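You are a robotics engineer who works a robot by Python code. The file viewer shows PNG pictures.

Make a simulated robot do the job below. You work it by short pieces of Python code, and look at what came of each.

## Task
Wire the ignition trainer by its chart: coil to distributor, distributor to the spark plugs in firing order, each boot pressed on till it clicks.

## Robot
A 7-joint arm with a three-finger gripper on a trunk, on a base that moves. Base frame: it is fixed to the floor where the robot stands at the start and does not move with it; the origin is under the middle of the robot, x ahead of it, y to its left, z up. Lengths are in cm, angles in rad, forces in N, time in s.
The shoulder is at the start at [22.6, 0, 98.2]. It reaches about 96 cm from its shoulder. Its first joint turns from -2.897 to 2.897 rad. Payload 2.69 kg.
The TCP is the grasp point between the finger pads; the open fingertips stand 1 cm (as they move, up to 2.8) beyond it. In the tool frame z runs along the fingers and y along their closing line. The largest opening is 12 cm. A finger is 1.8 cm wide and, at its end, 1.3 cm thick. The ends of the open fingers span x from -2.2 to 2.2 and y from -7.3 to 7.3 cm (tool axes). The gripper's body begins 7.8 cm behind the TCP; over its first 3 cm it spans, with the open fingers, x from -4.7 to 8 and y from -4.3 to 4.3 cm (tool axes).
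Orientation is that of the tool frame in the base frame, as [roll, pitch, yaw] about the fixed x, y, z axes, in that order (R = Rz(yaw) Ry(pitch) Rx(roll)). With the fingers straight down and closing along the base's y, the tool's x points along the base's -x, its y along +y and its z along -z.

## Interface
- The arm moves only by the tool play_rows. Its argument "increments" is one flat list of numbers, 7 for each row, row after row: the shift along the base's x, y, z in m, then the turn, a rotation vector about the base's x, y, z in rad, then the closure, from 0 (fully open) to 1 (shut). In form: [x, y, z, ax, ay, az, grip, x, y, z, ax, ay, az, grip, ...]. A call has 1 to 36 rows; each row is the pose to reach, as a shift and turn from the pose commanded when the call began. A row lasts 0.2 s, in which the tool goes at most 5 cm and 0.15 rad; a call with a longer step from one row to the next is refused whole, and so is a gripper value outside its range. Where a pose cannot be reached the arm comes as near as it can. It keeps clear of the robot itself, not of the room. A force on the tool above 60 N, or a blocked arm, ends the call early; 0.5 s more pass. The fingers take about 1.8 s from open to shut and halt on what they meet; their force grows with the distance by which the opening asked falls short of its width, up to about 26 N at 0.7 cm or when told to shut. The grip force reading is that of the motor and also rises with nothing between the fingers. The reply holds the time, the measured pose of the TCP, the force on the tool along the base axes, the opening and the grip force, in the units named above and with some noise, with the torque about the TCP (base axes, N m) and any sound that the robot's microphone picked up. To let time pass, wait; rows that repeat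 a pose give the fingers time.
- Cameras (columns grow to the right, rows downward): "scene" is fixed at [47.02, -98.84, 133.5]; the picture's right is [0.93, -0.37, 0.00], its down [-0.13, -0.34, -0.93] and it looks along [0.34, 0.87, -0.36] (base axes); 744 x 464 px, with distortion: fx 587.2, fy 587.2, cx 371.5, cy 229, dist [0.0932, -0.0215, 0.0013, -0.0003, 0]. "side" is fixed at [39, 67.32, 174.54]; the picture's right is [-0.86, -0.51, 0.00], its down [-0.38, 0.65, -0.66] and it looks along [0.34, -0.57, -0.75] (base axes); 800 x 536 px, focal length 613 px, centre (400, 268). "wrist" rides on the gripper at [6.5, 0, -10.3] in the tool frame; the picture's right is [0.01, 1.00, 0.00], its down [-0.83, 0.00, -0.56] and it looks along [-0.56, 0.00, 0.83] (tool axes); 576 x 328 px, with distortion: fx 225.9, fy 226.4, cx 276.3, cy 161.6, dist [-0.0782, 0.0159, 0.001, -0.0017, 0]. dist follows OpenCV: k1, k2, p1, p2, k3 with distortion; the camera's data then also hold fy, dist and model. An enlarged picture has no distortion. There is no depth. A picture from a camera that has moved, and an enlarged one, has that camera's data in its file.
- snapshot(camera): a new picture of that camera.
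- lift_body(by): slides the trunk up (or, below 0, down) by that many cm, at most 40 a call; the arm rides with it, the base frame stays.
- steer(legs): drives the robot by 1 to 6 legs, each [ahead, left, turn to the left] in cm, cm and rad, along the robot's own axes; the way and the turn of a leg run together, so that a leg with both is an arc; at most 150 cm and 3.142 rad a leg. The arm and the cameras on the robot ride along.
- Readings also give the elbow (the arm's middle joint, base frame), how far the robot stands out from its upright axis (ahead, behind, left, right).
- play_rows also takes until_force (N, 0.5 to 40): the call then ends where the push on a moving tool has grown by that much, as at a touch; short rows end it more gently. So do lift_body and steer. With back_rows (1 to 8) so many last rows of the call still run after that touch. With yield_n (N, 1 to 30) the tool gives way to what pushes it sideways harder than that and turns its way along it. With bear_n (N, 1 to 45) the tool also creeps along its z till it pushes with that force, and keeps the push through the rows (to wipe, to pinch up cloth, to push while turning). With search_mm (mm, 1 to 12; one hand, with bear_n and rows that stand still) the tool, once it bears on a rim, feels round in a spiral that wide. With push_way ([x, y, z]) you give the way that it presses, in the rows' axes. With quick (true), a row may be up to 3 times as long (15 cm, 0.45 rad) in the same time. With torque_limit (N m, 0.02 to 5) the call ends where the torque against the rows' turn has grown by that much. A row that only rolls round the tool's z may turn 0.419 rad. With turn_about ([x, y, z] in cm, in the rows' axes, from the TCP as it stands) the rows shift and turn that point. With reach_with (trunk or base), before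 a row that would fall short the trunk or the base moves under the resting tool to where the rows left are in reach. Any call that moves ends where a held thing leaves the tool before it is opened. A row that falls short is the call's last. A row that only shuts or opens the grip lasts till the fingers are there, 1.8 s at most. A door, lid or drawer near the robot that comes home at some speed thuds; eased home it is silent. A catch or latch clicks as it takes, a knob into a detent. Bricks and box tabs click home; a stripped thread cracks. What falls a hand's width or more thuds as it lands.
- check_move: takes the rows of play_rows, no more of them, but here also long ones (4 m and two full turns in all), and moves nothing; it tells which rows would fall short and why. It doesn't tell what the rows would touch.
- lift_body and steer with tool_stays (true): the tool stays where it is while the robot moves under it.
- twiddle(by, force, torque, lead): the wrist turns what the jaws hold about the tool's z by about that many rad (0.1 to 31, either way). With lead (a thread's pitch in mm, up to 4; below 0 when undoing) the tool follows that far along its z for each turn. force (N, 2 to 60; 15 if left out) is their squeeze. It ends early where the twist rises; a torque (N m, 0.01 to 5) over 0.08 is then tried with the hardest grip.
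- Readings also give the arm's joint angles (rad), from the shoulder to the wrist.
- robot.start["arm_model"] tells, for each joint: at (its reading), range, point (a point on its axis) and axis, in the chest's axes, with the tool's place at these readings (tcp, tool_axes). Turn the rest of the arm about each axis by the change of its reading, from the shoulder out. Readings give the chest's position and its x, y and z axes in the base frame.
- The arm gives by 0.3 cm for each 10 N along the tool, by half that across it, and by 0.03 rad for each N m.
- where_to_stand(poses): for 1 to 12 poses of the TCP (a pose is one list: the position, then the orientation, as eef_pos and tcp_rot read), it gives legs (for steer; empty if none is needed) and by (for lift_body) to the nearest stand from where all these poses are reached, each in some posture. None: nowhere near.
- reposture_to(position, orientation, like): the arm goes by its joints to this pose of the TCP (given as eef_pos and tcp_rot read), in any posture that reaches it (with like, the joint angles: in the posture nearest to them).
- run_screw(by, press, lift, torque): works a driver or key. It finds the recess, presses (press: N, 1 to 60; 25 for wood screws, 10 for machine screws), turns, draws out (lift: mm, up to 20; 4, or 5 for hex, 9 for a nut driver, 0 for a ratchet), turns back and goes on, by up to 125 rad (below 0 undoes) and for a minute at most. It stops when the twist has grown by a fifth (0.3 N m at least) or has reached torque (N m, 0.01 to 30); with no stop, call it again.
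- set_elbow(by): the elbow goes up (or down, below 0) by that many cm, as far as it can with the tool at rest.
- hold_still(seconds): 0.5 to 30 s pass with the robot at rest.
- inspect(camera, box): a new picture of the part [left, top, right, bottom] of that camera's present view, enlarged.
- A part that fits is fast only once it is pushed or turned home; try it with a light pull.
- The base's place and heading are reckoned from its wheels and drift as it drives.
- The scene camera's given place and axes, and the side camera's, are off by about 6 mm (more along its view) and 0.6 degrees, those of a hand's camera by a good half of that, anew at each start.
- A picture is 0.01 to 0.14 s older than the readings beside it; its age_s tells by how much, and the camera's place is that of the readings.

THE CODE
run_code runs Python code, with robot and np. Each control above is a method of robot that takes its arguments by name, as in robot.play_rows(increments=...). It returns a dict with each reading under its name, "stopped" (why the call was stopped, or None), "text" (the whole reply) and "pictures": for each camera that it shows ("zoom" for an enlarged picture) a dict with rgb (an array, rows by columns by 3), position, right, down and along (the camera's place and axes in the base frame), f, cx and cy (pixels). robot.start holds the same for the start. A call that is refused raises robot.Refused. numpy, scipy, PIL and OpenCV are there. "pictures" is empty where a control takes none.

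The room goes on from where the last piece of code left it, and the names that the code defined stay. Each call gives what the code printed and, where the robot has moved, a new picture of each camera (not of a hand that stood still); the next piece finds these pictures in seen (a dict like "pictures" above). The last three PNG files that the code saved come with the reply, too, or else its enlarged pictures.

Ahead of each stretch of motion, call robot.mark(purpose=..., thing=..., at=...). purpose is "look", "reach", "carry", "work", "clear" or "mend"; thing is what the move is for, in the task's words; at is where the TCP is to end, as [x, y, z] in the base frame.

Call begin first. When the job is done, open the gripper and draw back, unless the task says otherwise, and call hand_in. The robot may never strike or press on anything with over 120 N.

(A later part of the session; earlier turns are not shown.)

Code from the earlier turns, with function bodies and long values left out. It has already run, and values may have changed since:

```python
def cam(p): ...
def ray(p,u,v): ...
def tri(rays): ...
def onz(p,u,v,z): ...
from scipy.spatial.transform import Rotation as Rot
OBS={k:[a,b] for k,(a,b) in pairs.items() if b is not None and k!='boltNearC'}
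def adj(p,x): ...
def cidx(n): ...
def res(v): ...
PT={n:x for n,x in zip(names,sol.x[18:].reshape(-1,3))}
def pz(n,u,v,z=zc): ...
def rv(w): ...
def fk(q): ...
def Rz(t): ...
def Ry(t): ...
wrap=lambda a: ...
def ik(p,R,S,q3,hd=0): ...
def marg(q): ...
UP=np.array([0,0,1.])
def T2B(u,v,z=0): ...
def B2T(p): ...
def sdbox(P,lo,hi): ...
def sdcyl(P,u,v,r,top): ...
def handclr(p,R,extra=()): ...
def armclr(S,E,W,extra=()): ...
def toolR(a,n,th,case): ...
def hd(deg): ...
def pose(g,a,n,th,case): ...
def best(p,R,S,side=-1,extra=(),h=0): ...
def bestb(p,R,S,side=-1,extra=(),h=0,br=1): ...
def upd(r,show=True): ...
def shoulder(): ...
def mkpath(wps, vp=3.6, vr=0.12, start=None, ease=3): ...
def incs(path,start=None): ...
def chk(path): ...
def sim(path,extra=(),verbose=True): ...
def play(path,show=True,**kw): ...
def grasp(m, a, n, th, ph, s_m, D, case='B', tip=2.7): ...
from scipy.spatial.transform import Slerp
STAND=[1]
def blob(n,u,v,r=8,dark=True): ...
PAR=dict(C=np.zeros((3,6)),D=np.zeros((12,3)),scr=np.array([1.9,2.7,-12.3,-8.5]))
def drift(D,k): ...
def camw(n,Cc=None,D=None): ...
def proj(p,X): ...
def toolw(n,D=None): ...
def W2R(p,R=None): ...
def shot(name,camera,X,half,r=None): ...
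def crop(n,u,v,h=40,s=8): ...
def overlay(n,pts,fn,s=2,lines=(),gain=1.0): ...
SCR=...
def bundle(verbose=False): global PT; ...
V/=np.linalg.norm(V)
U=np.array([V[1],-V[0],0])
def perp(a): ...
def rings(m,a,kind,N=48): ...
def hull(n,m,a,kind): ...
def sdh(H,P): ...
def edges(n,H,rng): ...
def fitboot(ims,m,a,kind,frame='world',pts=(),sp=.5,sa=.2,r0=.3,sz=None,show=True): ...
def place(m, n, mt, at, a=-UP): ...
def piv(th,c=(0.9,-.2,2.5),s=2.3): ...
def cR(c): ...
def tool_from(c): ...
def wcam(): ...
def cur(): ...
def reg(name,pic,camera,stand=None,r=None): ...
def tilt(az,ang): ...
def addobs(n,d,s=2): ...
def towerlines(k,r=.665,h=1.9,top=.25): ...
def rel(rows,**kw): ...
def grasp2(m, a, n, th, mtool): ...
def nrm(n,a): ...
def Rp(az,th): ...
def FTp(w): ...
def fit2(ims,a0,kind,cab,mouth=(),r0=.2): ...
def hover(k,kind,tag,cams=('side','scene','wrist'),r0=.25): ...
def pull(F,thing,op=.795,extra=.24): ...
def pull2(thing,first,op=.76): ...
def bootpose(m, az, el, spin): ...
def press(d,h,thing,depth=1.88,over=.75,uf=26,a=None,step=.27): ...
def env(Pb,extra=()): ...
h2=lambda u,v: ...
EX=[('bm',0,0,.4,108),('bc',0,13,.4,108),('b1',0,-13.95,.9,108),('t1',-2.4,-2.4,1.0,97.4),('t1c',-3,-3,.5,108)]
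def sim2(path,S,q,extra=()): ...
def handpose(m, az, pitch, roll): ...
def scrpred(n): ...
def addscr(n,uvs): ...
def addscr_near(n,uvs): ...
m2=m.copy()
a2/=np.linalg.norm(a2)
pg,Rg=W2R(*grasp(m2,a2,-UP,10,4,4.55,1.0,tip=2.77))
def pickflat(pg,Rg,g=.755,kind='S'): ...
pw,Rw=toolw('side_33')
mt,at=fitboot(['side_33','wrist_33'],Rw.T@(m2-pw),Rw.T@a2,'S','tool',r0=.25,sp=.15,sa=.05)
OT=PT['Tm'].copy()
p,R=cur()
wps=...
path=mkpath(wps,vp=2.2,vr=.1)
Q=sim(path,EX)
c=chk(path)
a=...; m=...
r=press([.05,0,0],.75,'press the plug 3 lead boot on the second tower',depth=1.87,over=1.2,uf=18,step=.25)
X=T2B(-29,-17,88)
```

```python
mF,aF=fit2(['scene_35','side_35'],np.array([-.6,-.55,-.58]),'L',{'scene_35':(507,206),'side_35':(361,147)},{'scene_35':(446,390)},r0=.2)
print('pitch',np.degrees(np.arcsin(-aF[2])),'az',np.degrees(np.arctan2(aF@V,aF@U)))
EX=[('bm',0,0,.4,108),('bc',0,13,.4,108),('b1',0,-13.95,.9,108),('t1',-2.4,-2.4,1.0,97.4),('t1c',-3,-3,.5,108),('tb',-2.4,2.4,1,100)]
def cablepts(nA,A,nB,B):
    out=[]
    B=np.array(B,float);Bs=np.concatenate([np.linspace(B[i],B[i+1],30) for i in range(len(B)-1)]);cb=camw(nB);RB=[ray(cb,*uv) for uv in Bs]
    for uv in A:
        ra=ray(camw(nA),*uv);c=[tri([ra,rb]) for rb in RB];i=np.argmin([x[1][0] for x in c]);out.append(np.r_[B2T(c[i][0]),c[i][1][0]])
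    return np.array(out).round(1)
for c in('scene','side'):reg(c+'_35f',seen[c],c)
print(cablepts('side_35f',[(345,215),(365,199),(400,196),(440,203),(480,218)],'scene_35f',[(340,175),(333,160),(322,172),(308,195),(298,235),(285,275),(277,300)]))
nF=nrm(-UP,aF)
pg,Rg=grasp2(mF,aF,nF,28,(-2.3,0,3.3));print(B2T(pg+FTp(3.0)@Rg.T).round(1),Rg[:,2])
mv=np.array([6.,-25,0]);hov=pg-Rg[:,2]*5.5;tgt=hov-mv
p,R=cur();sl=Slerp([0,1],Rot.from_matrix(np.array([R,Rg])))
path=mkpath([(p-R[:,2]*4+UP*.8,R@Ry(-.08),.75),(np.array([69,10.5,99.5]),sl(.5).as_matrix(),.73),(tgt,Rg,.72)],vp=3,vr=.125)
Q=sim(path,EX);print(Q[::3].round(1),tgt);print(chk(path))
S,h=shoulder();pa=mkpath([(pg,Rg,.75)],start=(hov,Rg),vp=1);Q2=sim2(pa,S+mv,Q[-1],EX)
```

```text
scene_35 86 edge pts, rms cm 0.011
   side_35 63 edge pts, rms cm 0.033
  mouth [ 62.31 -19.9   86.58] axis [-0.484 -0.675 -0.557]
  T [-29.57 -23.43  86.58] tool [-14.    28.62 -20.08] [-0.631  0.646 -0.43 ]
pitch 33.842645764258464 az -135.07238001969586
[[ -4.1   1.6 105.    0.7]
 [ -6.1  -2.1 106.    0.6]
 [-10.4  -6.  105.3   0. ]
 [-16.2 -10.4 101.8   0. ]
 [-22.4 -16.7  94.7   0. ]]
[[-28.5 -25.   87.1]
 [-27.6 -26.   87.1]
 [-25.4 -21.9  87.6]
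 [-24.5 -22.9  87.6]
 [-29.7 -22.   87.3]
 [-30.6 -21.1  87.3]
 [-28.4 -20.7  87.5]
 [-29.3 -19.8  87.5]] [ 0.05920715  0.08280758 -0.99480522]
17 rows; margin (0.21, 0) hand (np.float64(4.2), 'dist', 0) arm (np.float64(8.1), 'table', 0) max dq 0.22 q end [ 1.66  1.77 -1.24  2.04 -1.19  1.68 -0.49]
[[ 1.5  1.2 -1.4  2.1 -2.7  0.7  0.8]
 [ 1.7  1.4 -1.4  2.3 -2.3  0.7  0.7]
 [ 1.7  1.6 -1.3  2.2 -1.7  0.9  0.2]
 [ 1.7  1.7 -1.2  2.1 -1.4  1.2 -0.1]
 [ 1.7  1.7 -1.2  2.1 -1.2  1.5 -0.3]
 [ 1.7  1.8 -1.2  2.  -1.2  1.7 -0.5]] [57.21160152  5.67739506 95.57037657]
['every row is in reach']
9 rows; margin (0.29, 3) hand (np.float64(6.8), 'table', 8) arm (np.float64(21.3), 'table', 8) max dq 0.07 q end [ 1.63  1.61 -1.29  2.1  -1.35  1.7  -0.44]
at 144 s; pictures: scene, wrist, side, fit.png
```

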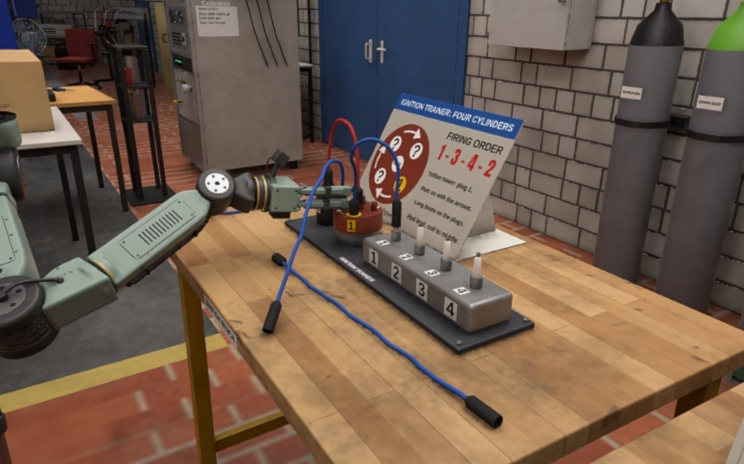

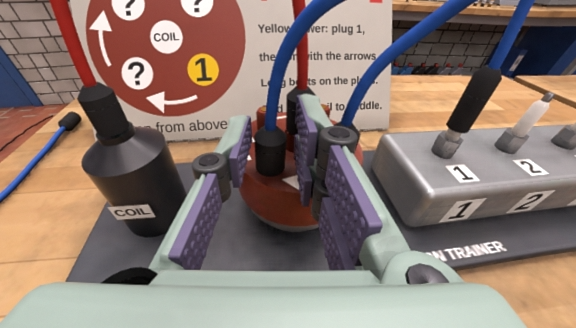

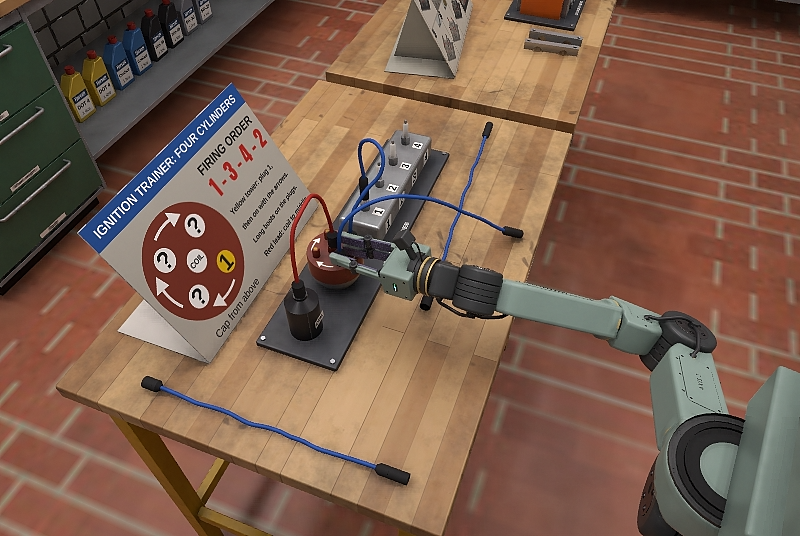

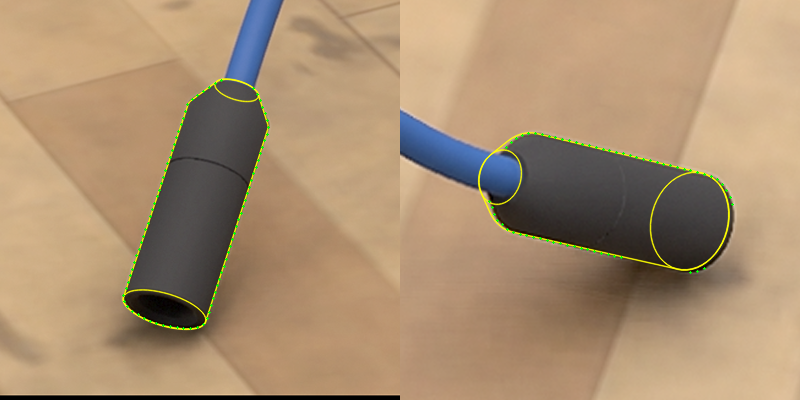

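```python
hov=pg-Rg[:,2]*7;tgt=hov-mv
path=mkpath([(p-R[:,2]*4+UP*.8,R@Ry(-.08),.75),(np.array([69,10.5,100]),sl(.5).as_matrix(),.73),(tgt,Rg,.72)],vp=3,vr=.125)
robot.mark(purpose='reach',thing='lead for plug 3, long boot',at=[float(x) for x in pg])
c=chk(path);print(c);assert c[0].startswith('every')
r=play(path)
upd(robot.steer(legs=[[6,-25,0]]));STAND[0]=4;PAR['D'][4]=(PAR['D'][2]+PAR['D'][3]*.2)
X=mF-aF*2.6
shot('side_36','side',X+UP*2,66);shot('wrist_36','wrist',X,110);shot('scene_36','scene',X+UP*2,62)
pw,Rw=toolw('side_36');shot('side_36h','side',pw+Rw@np.array([0,0,-10]),66);shot('scene_36h','scene',pw+Rw@np.array([0,0,-10]),62)
overlay('wrist_36',[],'a.png',lines=rings(mF,aF,'L'))
overlay('side_36h',[x for s,x in scrpred('side_36h')],'b.png',1);overlay('scene_36h',[x for s,x in scrpred('scene_36h')],'c.png',1)
```

```text
['every row is in reach']
{'clock': 148.0, 'stopped': None, 'eef_pos': [56.87, 5.53, 96.96], 'tcp_rot': [-3.141, -0.095, 0.954], 'ft_force': [0.5, -0.2, 0.2], 'moment': [0.0, -0.02, 0.01], 'width': 3.32, 'finger_force': 0.1, 'joint angles': [1.7, 1.915, -1.281, 2.025, -1.084, 1.583, -0.555], 'elbow': [21.45, -7.13, 115.83]}
  >> ["joints allow a turn about the tool's z of: [0.175, -2.618]"]
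{'clock': 150.6, 'stopped': None, 'eef_pos': [62.53, -19.1, 97.08], 'tcp_rot': [-3.141, -0.097, 0.949], 'ft_force': [0.4, 1.3, 0.0], 'moment': [-0.02, -0.02, -0.04], 'width': 3.32, 'finger_force': 0.0, 'joint angles': [1.698, 1.915, -1.283, 2.025, -1.084, 1.581, -0.553], 'elbow': [27.11, -31.92, 115.8]}
at 151 s; pictures: scene, wrist, side, a.png, b.png, c.png
```

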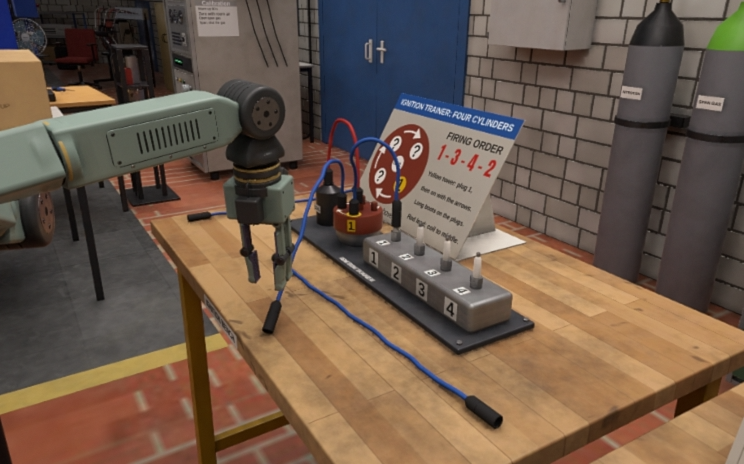

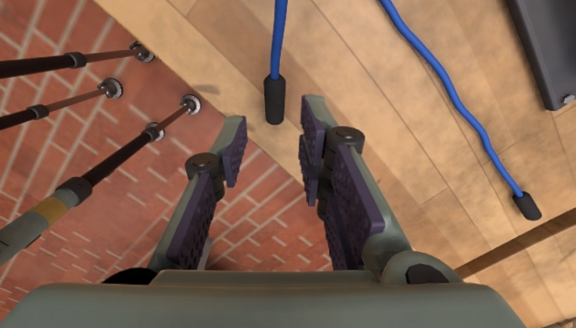

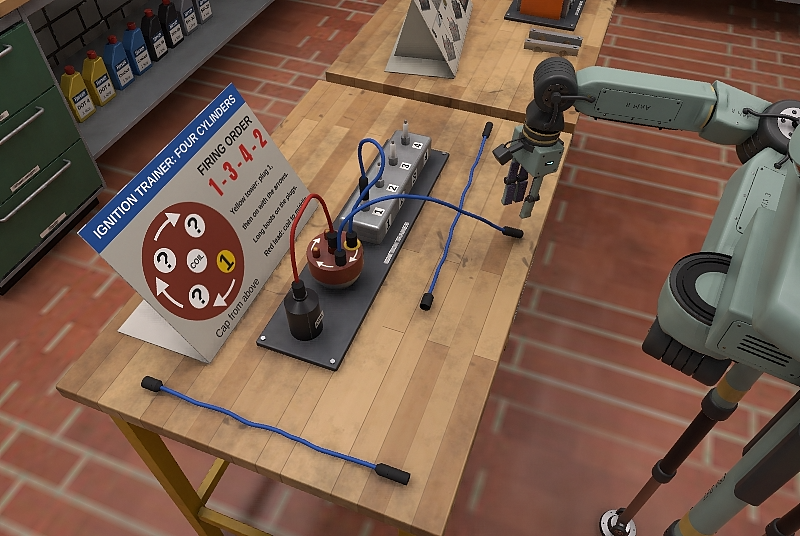

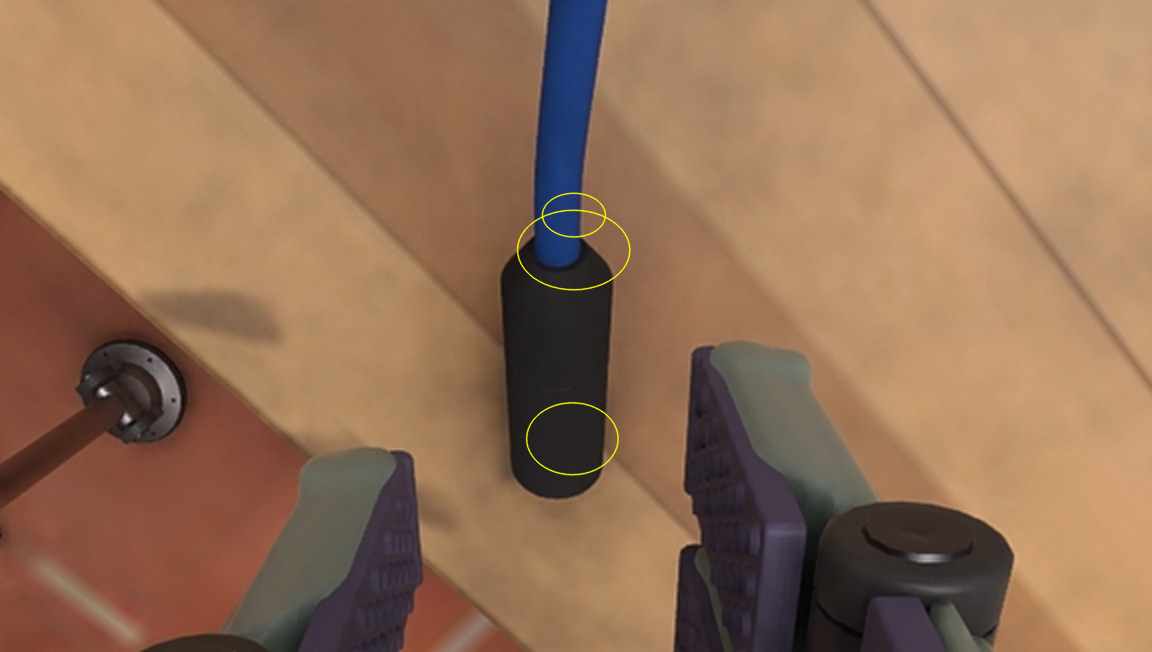

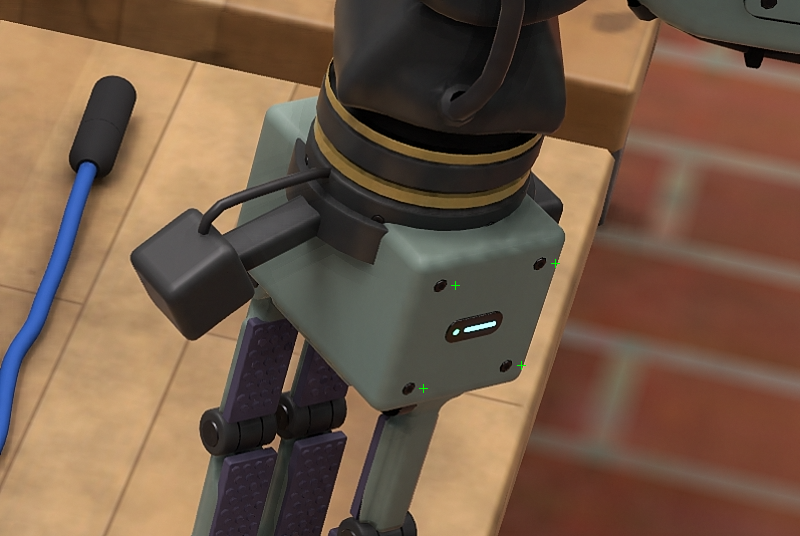

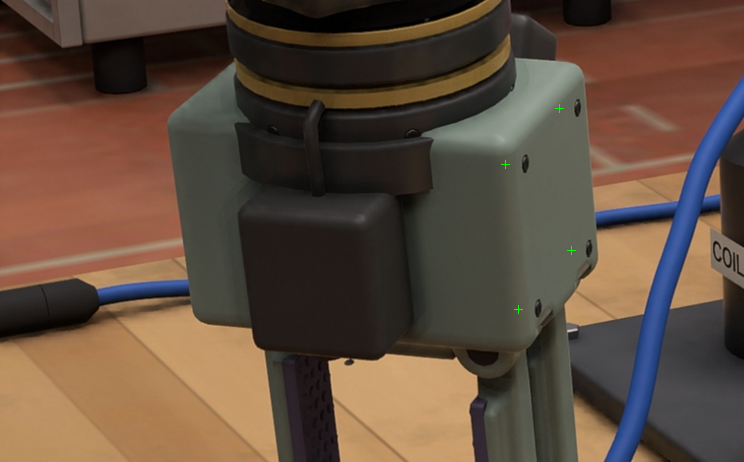

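```python
def addscr_pairs(n,uvs,shift):
    P=scrpred(n);Q=np.array([proj(camw(n),x) for s,x in P])+np.array(shift)
    for uv in uvs:SCR.append((n,P[np.linalg.norm(Q-np.array(uv),axis=1).argmin()][0],*uv))
addscr_pairs('side_36h',[(440,286),(539.5,264),(408.5,388),(505.5,366)],(-15,0));addscr_pairs('scene_36h',[(525.5,163.5),(577.5,108),(538,308),(589,248.5)],(19,0))
OBS['L2Lm2']=[('scene_35',446,390),('wrist_36',278,230.5)];OBS['L2Lc2']=[('scene_35',507,206),('side_35',361,147),('wrist_36',278,124.5)]
OBS['L4Lc'].append(('side_36h',87,166))
bundle()
m,a=fitboot(['side_36','wrist_36','scene_36','scene_35'],mF,aF,'L',r0=.25);print(m-mF);mF,aF=m,a
pg,Rg=grasp2(mF,aF,nrm(-UP,aF),28,(-2.25,0,3.25));print(B2T(pg+FTp(3.0)@Rg.T).round(1)[:,2])
path=mkpath([(pg-Rg[:,2]*2.5,Rg,.74),(pg,Rg,.75)],vp=1.4,vr=.06,ease=2)
r=play(path+[path[-1]]);p,R=cur();e=pg-p;print(R.T@e)
assert np.linalg.norm(e)<.45 and abs(r['ft_force'][2])<5
r=rel([(e*.7,.75),(e*.7,.83),(e*.7,1),(e*.7,1),(e*.7,1)])
shot('side_37','side',X,66);shot('wrist_37','wrist',X,85);shot('scene_37','scene',X,62)
pw,Rw=toolw('side_37')
mt,at=fitboot(['side_37','wrist_37','scene_37'],Rw.T@(mF-pw),Rw.T@aF,'L','tool',r0=.3,sp=.2,sa=.05)
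```

```text
cost 26.4 C [[0.263, 0.642, 0.209, -0.003, -0.006, -0.011], [-0.094, 0.13, 0.454, 0.002, -0.003, -0.002], [-0.166, 0.177, 0.015, -0.0, -0.006, 0.006]] D [[0.0, 0.0, 0.0], [0.153, -0.033, -0.001], [0.045, 0.063, -0.001], [-0.01, 0.593, 0.001], [0.373, 0.435, 0.002]] scr [  1.7    4.26 -12.78  -9.19] {'F1': [2.18, 1.93, 2.7], 'F2': [0.39, 1.94, 2.71], 'F3': [-0.43, 1.93, 2.7], 'F4': [-2.2, 1.93, 2.7], 'Th1': [0.88, -1.94, 2.69], 'Th2': [-0.84, -1.96, 2.73]}
    wrist_t L3Lc [-0.3  0.9] [-0.06  0.16]
    side0 chartTL [0.5 1.1] [0.08 0.17]
    scene_p chartBR [-2.2  1.7] [-0.14  0.11]
{'coil': [85.55, 20.87, 98.22], 'T1': [85.7, 5.35, 95.98], 'Tm': [87.66, 8.11, 97.37], 'P1': [89.94, -5.67, 98.06], 'P4': [93.59, -27.91, 98.06], 'L2Sc': [57.64, 28.1, 87.0], 'R2c': [108.03, -43.14, 87.03]}
   side_36 74 edge pts, rms cm 0.015
   wrist_36 81 edge pts, rms cm 0.014
   scene_36 84 edge pts, rms cm 0.012
   scene_35 86 edge pts, rms cm 0.012
  mouth [ 62.26 -19.88  86.65] axis [-0.487 -0.673 -0.557]
[-0.05178452  0.02022075  0.06686714]
[87.2 87.2 87.6 87.6 87.3 87.3 87.5 87.5]
{'clock': 152.3, 'stopped': None, 'eef_pos': [63.0, -18.82, 90.08], 'tcp_rot': [-3.14, -0.105, 0.943], 'ft_force': [0.4, 0.1, 0.4], 'moment': [0.0, -0.02, 0.02], 'width': 3.03, 'finger_force': 0.1, 'joint angles': [1.688, 1.836, -1.415, 2.1, -1.211, 1.477, -0.517], 'elbow': [27.41, -32.79, 112.34]}
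  >> ["joints allow a turn about the tool's z of: [0.873, -2.443]"]
[ 0.00117205 -0.16839554 -0.13274293]
{'clock': 153.8, 'stopped': None, 'eef_pos': [62.93, -18.85, 90.13], 'tcp_rot': [-3.14, -0.105, 0.943], 'ft_force': [0.5, -0.5, -0.1], 'moment': [0.01, 0.01, 0.0], 'width': 1.66, 'finger_force': 26.1, 'joint angles': [1.689, 1.836, -1.412, 2.103, -1.21, 1.478, -0.515], 'elbow': [27.25, -32.87, 112.39]}
  >> ['mean force: [0.06, 0.11, 0.0]', "joints allow a turn about the tool's z of: [0.873, -2.443]"]
   side_37 27 edge pts, rms cm 0.009
   wrist_37 44 edge pts, rms cm 0.014
   scene_37 2 edge pts, rms cm 0.016
  mouth [-2.32 -0.05  3.35] axis [-0.891  0.002  0.453]
at 154 s; pictures: scene, wrist, side, fit.png
```

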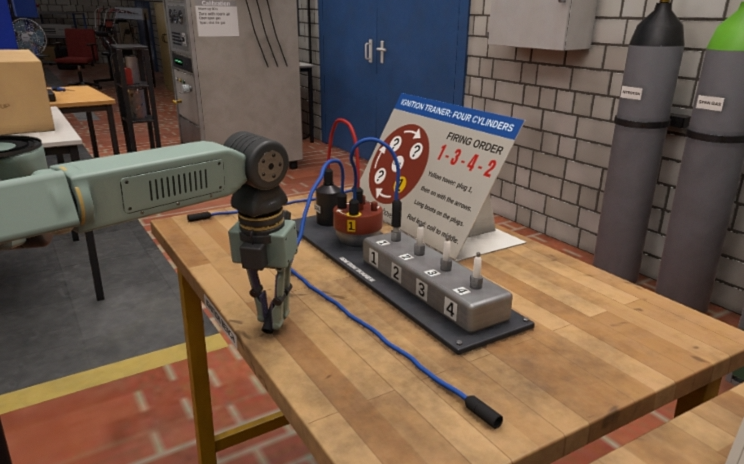

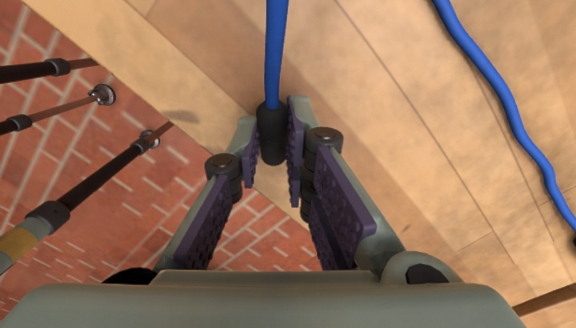

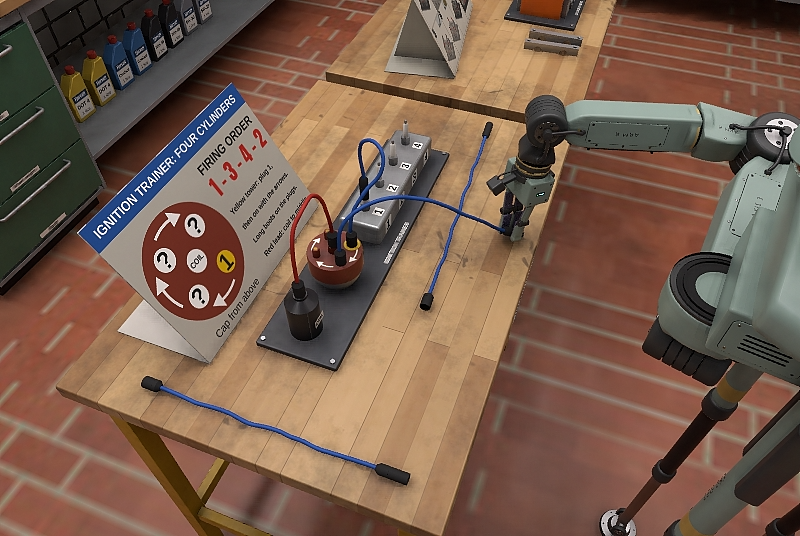

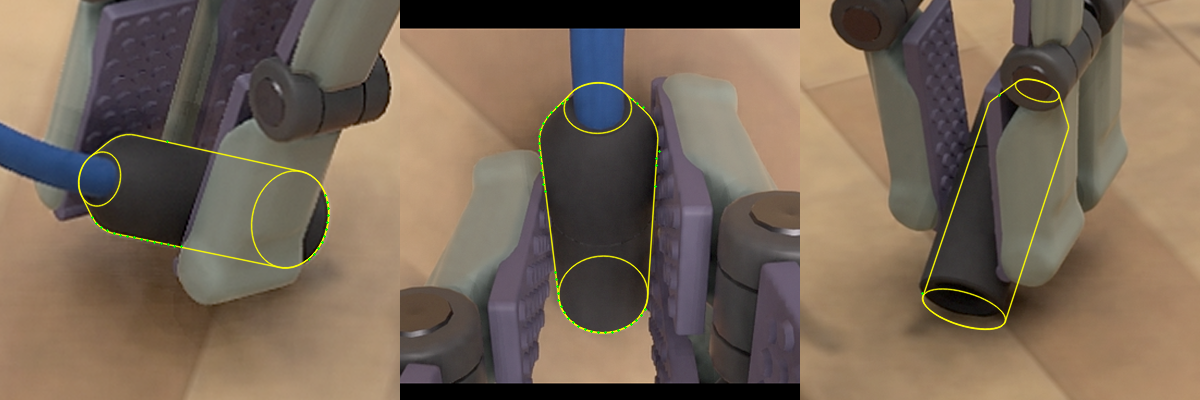

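```python
OT=PT['Tm'].copy();OT[2]=0
W=[(T2B(-28.3,-24,90),tilt(46,54),45),(T2B(-18,-28.5,97),tilt(62,36),36),(T2B(-6,-29.5,100.4),tilt(82,13),22),(PT['P3']+UP*2-U*.5,tilt(88,2),17),(PT['P3']+UP*.7,-UP,16)]
wps=[(*place(m,hd(n),mt,at,a),1) for m,a,n in W]
path=mkpath(wps,vp=2.3,vr=.09);Q=sim(path,EX);print(Q[::4].round(1));c=chk(path);print(c)
if c[0].startswith('every'):
    robot.mark(purpose='carry',thing='long boot to spark plug 3',at=[float(x) for x in wps[-1][0]])
    r=play(path+[path[-1]]*2);m,a,mt2,at2=hover('P3','L','_38',r0=.3)
```

```text
19 rows; margin (0.32, 0) hand (np.float64(6.1), 'plugs', 18) arm (np.float64(16.3), 'table', 18) max dq 0.08 q end [ 1.38  1.44 -1.16  1.6  -1.39  0.92 -0.32]
[[ 1.7  1.8 -1.4  2.1 -1.2  1.5 -0.5]
 [ 1.7  1.7 -1.2  2.  -1.2  1.6 -0.5]
 [ 1.7  1.7 -1.2  1.9 -1.3  1.3 -0.6]
 [ 1.6  1.6 -1.2  1.8 -1.3  1.1 -0.5]
 [ 1.4  1.5 -1.2  1.6 -1.4  0.9 -0.3]]
['every row is in reach']
{'clock': 158.1, 'stopped': None, 'eef_pos': [90.09, -21.44, 102.5], 'tcp_rot': [3.137, -1.095, 0.446], 'ft_force': [0.6, -0.3, 0.7], 'moment': [-0.02, 0.03, -0.03], 'width': 1.66, 'finger_force': 25.5, 'joint angles': [1.412, 1.511, -1.239, 1.613, -1.306, 0.846, -0.333], 'elbow': [37.1, -33.04, 101.61]}
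  >> ['mean force: [0.47, 0.15, -0.33]', "joints allow a turn about the tool's z of: [3.665, -2.618]"]
   side_38 38 edge pts, rms cm 0.015
   scene_38 20 edge pts, rms cm 0.045
   wrist_38 24 edge pts, rms cm 0.036
  mouth [ 92.16 -20.16  98.92] axis [-0.002  0.009 -1.   ]
off [-0.22  0.33  0.86] tool [-2.15 -0.09  3.26] [-0.888 -0.01   0.459]
at 158 s; pictures: scene, wrist, side, fit.png, a.png
```

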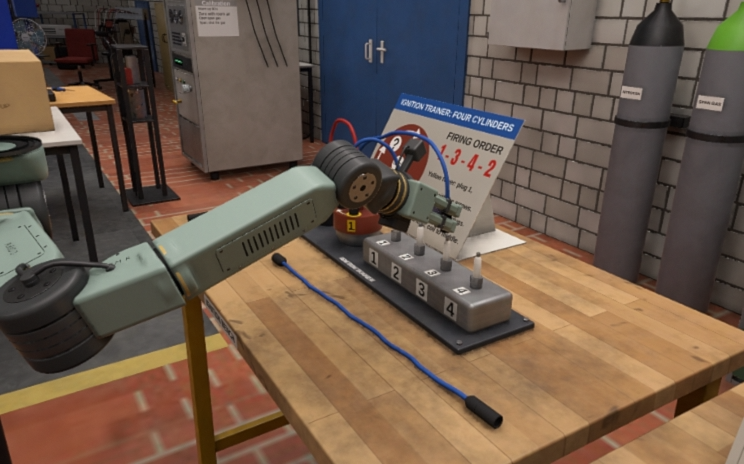

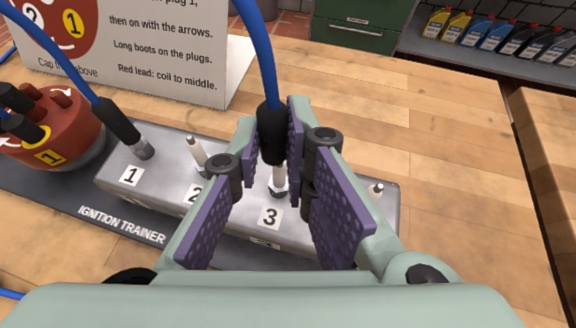

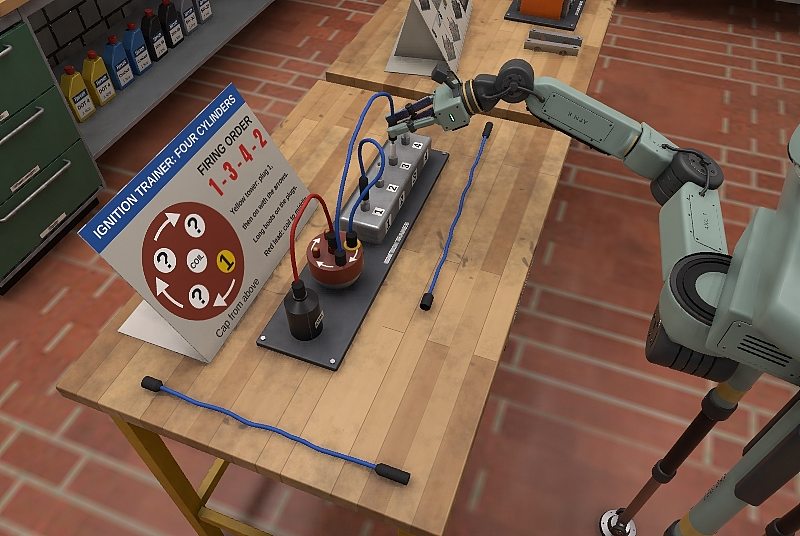

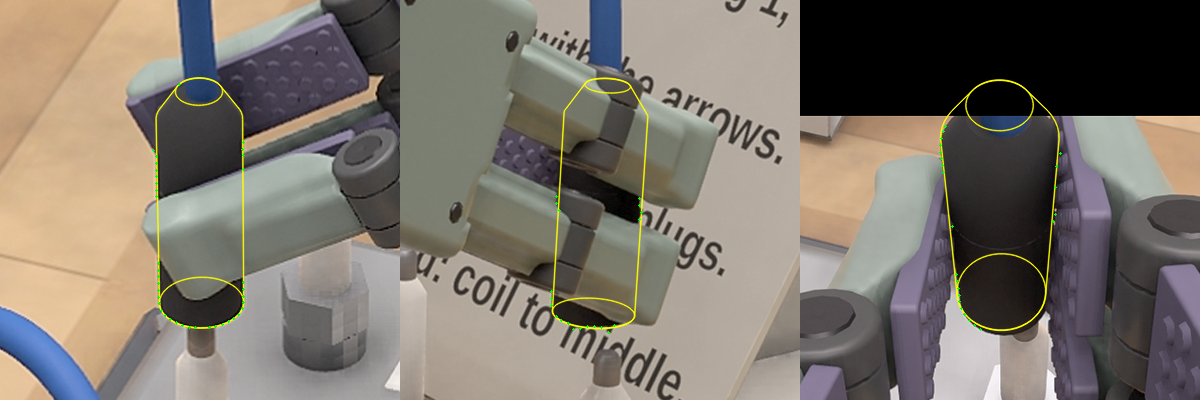

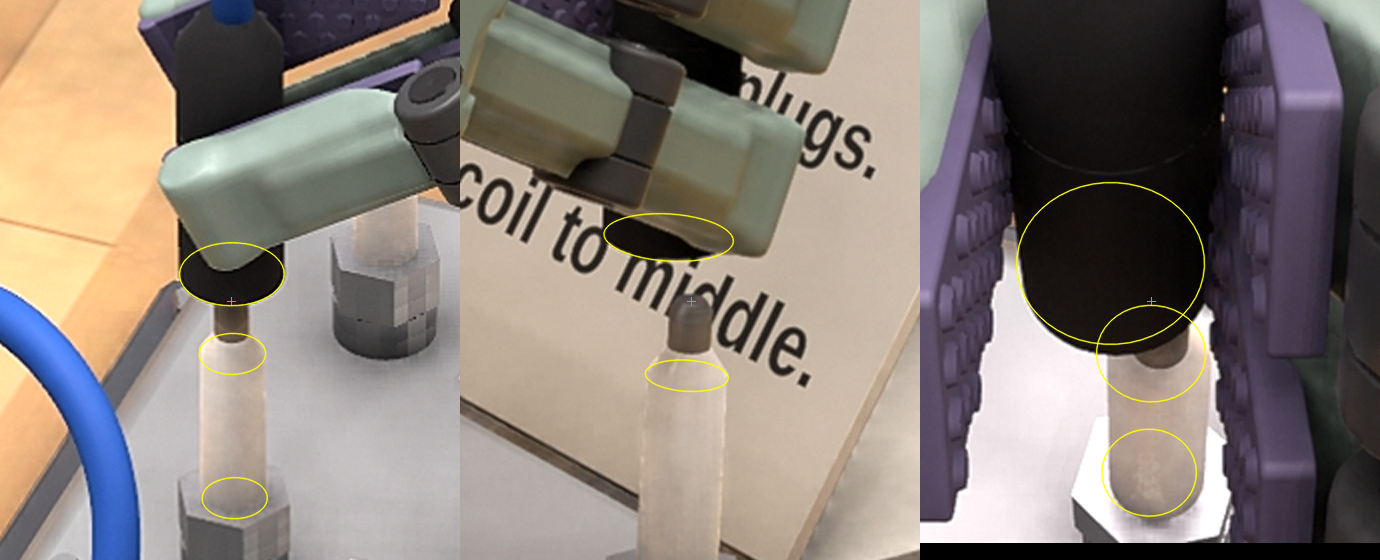

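```python
r=press([.24,-.39,0],.86,'press the long boot on spark plug 3',depth=3.1,over=1.2,uf=18)
if 'snap' in r['text']:
    ok=pull2('long boot on spark plug 3',.4,.76);print(ok)
X=T2B(-14,-54,87);shot('scene_39','scene',X,62);shot('side_39','side',X,66)
a0=-V+U*.1
m4,a4=fitboot(['side_39','scene_39'],PT['L4Lc']+a0*5.2,a0,'L',r0=.5);print(B2T(m4),a4@U)
```

```text
{'clock': 163.0, 'stopped': "stopped in row 22: the force on the tool changed by as much as was asked; the commanded pose now lies on the row's line, as far along as the tool got", 'eef_pos': [90.27, -21.93, 98.46], 'tcp_rot': [-3.14, -1.125, 0.445], 'ft_force': [-2.1, 1.2, 2.4], 'moment': [0.04, 0.05, 0.01], 'width': 1.66, 'finger_force': 25.6, 'joint angles': [1.428, 1.428, -1.278, 1.627, -1.335, 0.796, -0.391], 'elbow': [36.61, -33.01, 98.3]}
  >> ["joints allow a turn about the tool's z of: [4.189, -2.618]", 'heard: snap', "stopped in row 22: the force on the tool changed by as much as was asked; the commanded pose now lies on the row's line, as far along as the tool got"]
sank 4.04 of 3.96
{'clock': 163.9, 'stopped': None, 'eef_pos': [90.3, -21.93, 98.49], 'tcp_rot': [-3.136, -1.116, 0.441], 'ft_force': [-6.0, 1.7, -2.8], 'moment': [-0.05, 0.22, 0.1], 'width': 1.66, 'finger_force': 26.0, 'joint angles': [1.424, 1.435, -1.278, 1.621, -1.33, 0.806, -0.389], 'elbow': [36.57, -32.87, 98.98]}
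  >> ['mean force: [-5.49, 1.63, -3.01]', "joints allow a turn about the tool's z of: [4.014, -2.618]"]
{'clock': 164.6, 'stopped': None, 'eef_pos': [90.31, -21.92, 98.5], 'tcp_rot': [-3.137, -1.113, 0.442], 'ft_force': [-4.2, -0.1, -6.5], 'moment': [-0.08, 0.23, 0.06], 'width': 1.66, 'finger_force': 26.4, 'joint angles': [1.424, 1.438, -1.278, 1.621, -1.332, 0.808, -0.386], 'elbow': [36.69, -33.07, 98.92]}
  >> ['mean force: [-4.16, 0.74, -6.18]', "joints allow a turn about the tool's z of: [4.014, -2.618]"]
{'clock': 165.7, 'stopped': None, 'eef_pos': [90.3, -21.93, 98.49], 'tcp_rot': [-3.14, -1.126, 0.443], 'ft_force': [-0.1, -0.2, -0.9], 'moment': [0.0, 0.0, -0.02], 'width': 2.91, 'finger_force': 0.0, 'joint angles': [1.428, 1.428, -1.276, 1.627, -1.332, 0.798, -0.393], 'elbow': [36.55, -32.7, 98.42]}
  >> ['mean force: [0.07, 0.06, 0.09]', "joints allow a turn about the tool's z of: [4.014, -2.618]"]
True
   side_39 40 edge pts, rms cm 0.024
   scene_39 58 edge pts, rms cm 0.012
  mouth [ 83.12 -50.54  87.  ] axis [ 0.224 -0.975  0.012]
[-14.08869791 -57.11129718  86.99716083] 0.060896504783379594
at 166 s; pictures: scene, wrist, side, fit.png
```

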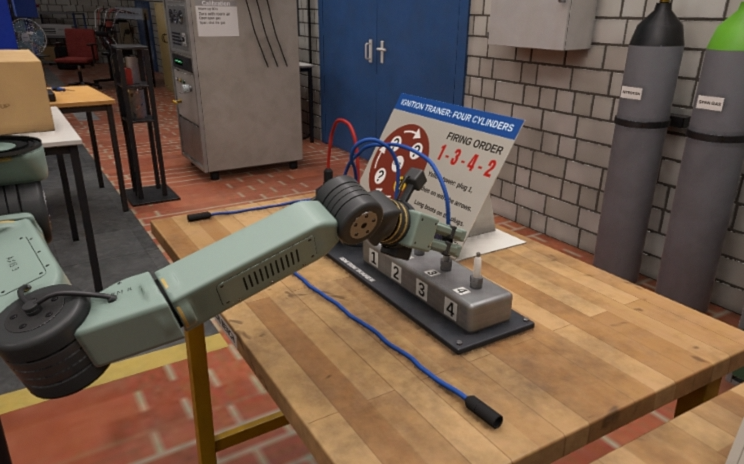

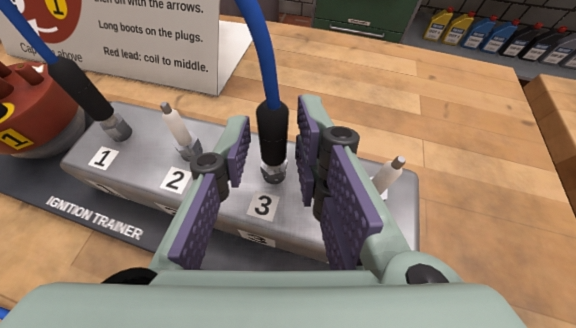

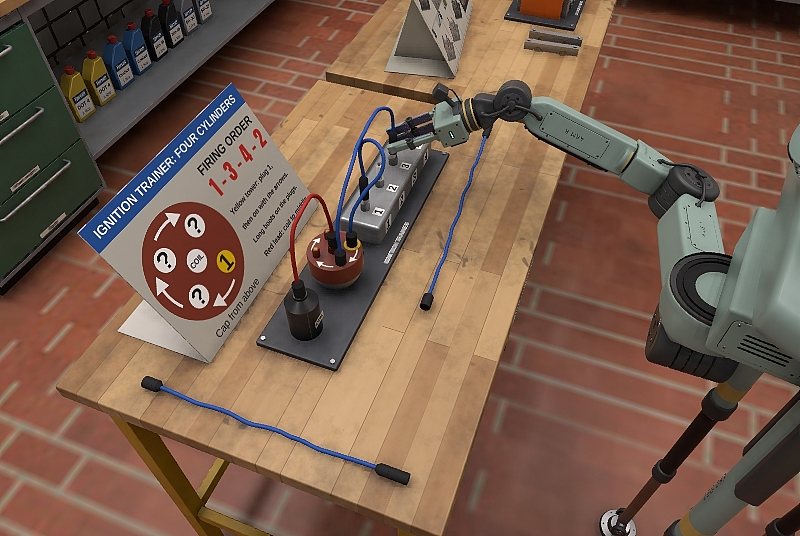

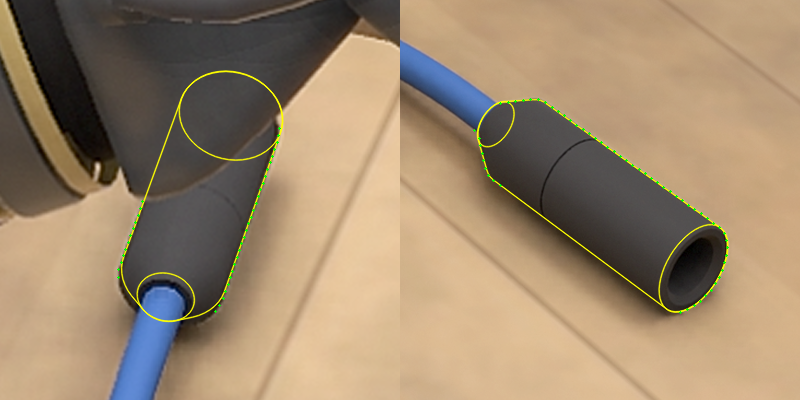

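```python
EX+=[('b3',0,-29,.9,106)]
m4[2]=86.9;a4[2]=0;a4/=np.linalg.norm(a4)
pg,Rg=W2R(*grasp(m4,a4,-UP,17,7,4.6,.9,tip=2.77));hov=pg+UP*4
p,R=cur();sl=Slerp([0,1],Rot.from_matrix(np.array([R,Rg])))
path=mkpath([(p-R[:,2]*4.2,sl(.02).as_matrix(),.75),(W2R(T2B(-12,-41,100)),sl(.5).as_matrix(),.74),(hov+UP*2.5+np.array([0,1.5,0]),sl(.93).as_matrix(),.74),(hov,Rg,.74)],vp=3,vr=.125)
Q=sim(path+[(pg,Rg,.75)],EX);print(Q[::3].round(1));c=chk(path+[(pg,Rg,.75)]);print(c,pg)
if c[0].startswith('every'):
    robot.mark(purpose='reach',thing='lead for plug 4, long boot',at=[float(x) for x in pg])
    r=play(path)
    X=m4-a4*2.6
    shot('wrist_40','wrist',X,95);shot('scene_40','scene',X,62)
    m,a=fitboot(['wrist_40','scene_40'],m4,a4,'L',r0=.3,sz=86.89);print(B2T(m),m-m4)
```

```text
20 rows; margin (0.34, 14) hand (np.float64(4.4), 'plugs', 0) arm (np.float64(14.5), 'table', 0) max dq 0.14 q end [ 1.23  1.76 -1.63  1.01 -1.6   1.39 -1.98]
[[ 1.4  1.4 -1.3  1.6 -1.3  0.8 -0.4]
 [ 1.5  1.5 -1.2  1.6 -1.2  1.  -0.6]
 [ 1.5  1.6 -1.2  1.4 -1.2  1.3 -0.9]
 [ 1.4  1.7 -1.2  1.2 -1.3  1.5 -1.2]
 [ 1.3  1.8 -1.4  1.  -1.3  1.6 -1.6]
 [ 1.2  1.8 -1.5  0.9 -1.5  1.5 -1.9]
 [ 1.2  1.8 -1.6  1.  -1.6  1.5 -2. ]]
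['every row is in reach'] [ 81.64059633 -47.81395814  89.27435096]
{'clock': 169.9, 'stopped': None, 'eef_pos': [81.56, -47.81, 93.3], 'tcp_rot': [3.013, 0.296, 1.76], 'ft_force': [-0.5, -0.1, -0.7], 'moment': [0.0, 0.01, -0.01], 'width': 3.08, 'finger_force': 0.0, 'joint angles': [1.216, 1.777, -1.541, 0.967, -1.632, 1.47, -2.019], 'elbow': [43.74, -29.95, 109.89]}
  >> ["joints allow a turn about the tool's z of: [5.061, -0.873]"]
   wrist_40 56 edge pts, rms cm 0.022
   scene_40 60 edge pts, rms cm 0.013
  mouth [ 83.01 -50.69  87.13] axis [ 0.226 -0.974  0.007]
[-14.21937954 -57.24517856  87.12689941] [-0.10696702 -0.15349256  0.22689941]
at 170 s; pictures: scene, wrist, side, fit.png
```

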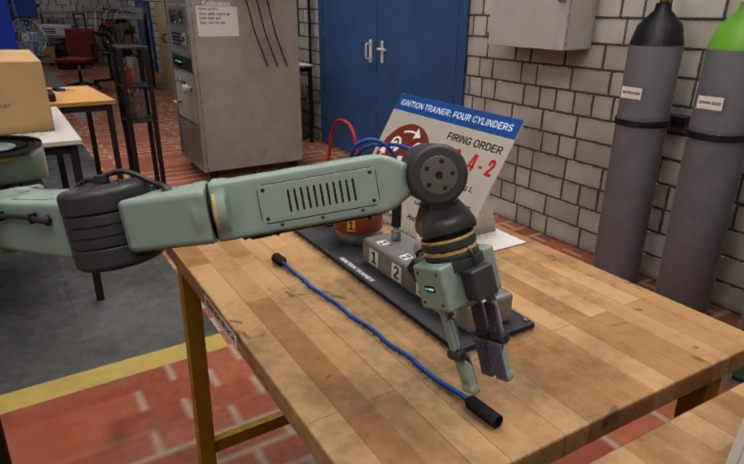

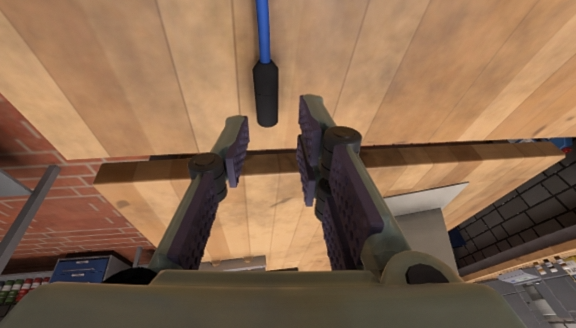

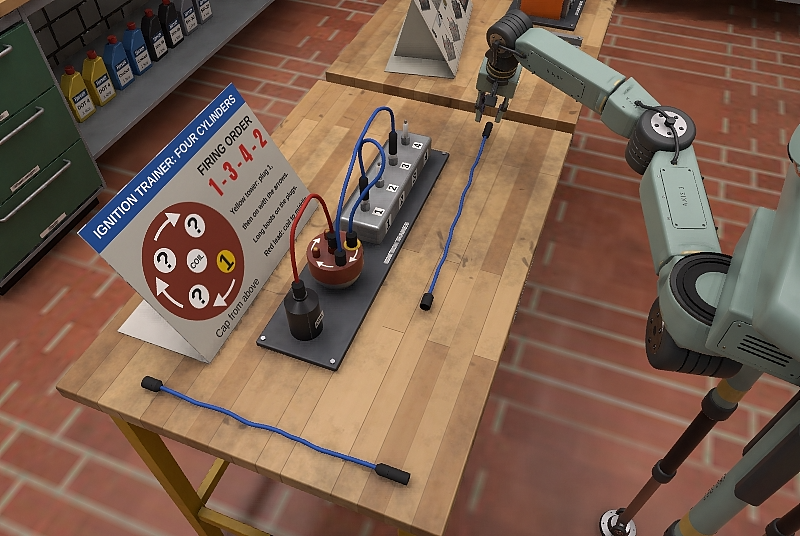

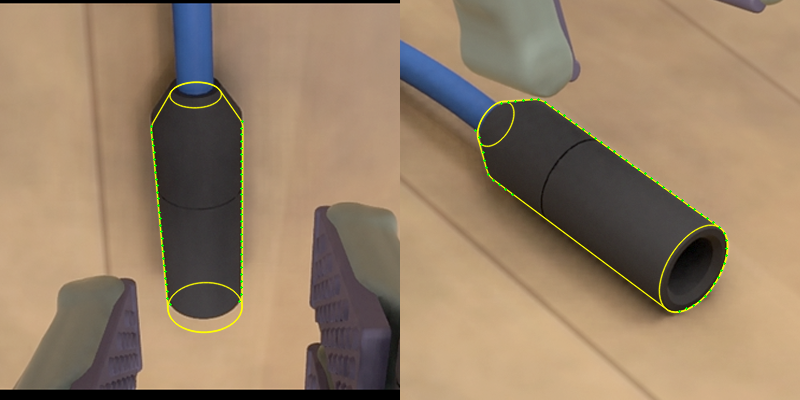

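```python
m,a=fitboot(['wrist_40'],m4-a4*.15,a4,'L',r0=.45,sz=86.92,sp=.3,show=False);print(m-m4)
m4=m.copy();m4[2]=86.92;a4=a*np.array([1,1,0]);a4/=np.linalg.norm(a4)
pg,Rg=W2R(*grasp(m4,a4,-UP,17,7,4.6,.92,tip=2.77))
r=pickflat(pg,Rg,.765)
shot('wrist_41','wrist',X,85);shot('scene_41','scene',X,62)
pw,Rw=toolw('wrist_41')
mt,at=fitboot(['wrist_41'],Rw.T@(m4-pw),Rw.T@a4,'L','tool',r0=.25,sp=.1,sa=.02)
overlay('scene_41',[],'a.png',1)
W=[(m4+UP*3.5,tilt(95,86),None),(T2B(-11,-49,96),tilt(105,55),75),(T2B(-4,-40.5,100.5),tilt(115,22),42),(PT['P4']+UP*2-U*.4-V*.3,tilt(117,3),28),(PT['P4']+UP*.7,-UP,26)]
p,R=cur();wps=[(p+UP*3.5,R,1)]+[(*place(m,hd(n),mt,at,a),1) for m,a,n in W[1:]]
path=mkpath(wps,vp=2.3,vr=.1);Q=sim(path,EX);print(Q[::4].round(1));c=chk(path);print(c)
```

```text
wrist_40 83 edge pts, rms cm 0.008
  mouth [ 83.01 -50.59  86.77] axis [ 0.228 -0.973 -0.028]
[-0.10834396 -0.05020979 -0.12861907]
{'clock': 171.4, 'stopped': None, 'eef_pos': [81.47, -47.96, 89.47], 'tcp_rot': [3.013, 0.296, 1.758], 'ft_force': [0.4, -0.1, -0.2], 'moment': [-0.03, -0.01, -0.01], 'width': 2.83, 'finger_force': 0.0, 'joint angles': [1.234, 1.73, -1.569, 1.007, -1.656, 1.421, -1.991], 'elbow': [43.14, -30.87, 107.96]}
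  >> ["joints allow a turn about the tool's z of: [5.061, -0.873]"]
err [-0.05  0.08 -0.18] [ 0.13369816 -0.05442013  0.13863149]
{'clock': 172.9, 'stopped': None, 'eef_pos': [81.48, -47.82, 89.23], 'tcp_rot': [3.014, 0.298, 1.758], 'ft_force': [0.2, 0.1, -0.4], 'moment': [-0.01, 0.06, 0.0], 'width': 1.71, 'finger_force': 26.0, 'joint angles': [1.237, 1.728, -1.569, 1.019, -1.658, 1.417, -1.984], 'elbow': [43.01, -30.44, 108.2]}
  >> ['mean force: [0.18, -0.28, 0.24]', "joints allow a turn about the tool's z of: [5.061, -0.873]"]
   wrist_41 36 edge pts, rms cm 0.017
  mouth [-2.54 -0.08  3.42] axis [-0.954 -0.007  0.299]
25 rows; margin (0.37, 3) hand (np.float64(6.0), 'table', 0) arm (np.float64(12.7), 'table', 24) max dq 0.13 q end [ 1.28  1.35 -1.02  1.19 -1.06  1.1  -0.91]
[[ 1.2  1.7 -1.6  1.  -1.7  1.4 -2. ]
 [ 1.2  1.8 -1.5  0.9 -1.5  1.5 -2.1]
 [ 1.3  1.7 -1.3  0.9 -1.3  1.5 -2.1]
 [ 1.3  1.6 -1.1  0.9 -1.1  1.5 -2. ]
 [ 1.3  1.5 -1.   0.9 -1.   1.5 -1.7]
 [ 1.3  1.4 -1.   1.1 -1.   1.2 -1.2]
 [ 1.3  1.4 -1.   1.2 -1.1  1.1 -0.9]]
['every row is in reach']
at 173 s; pictures: scene, wrist, side, fit.png, a.png
```

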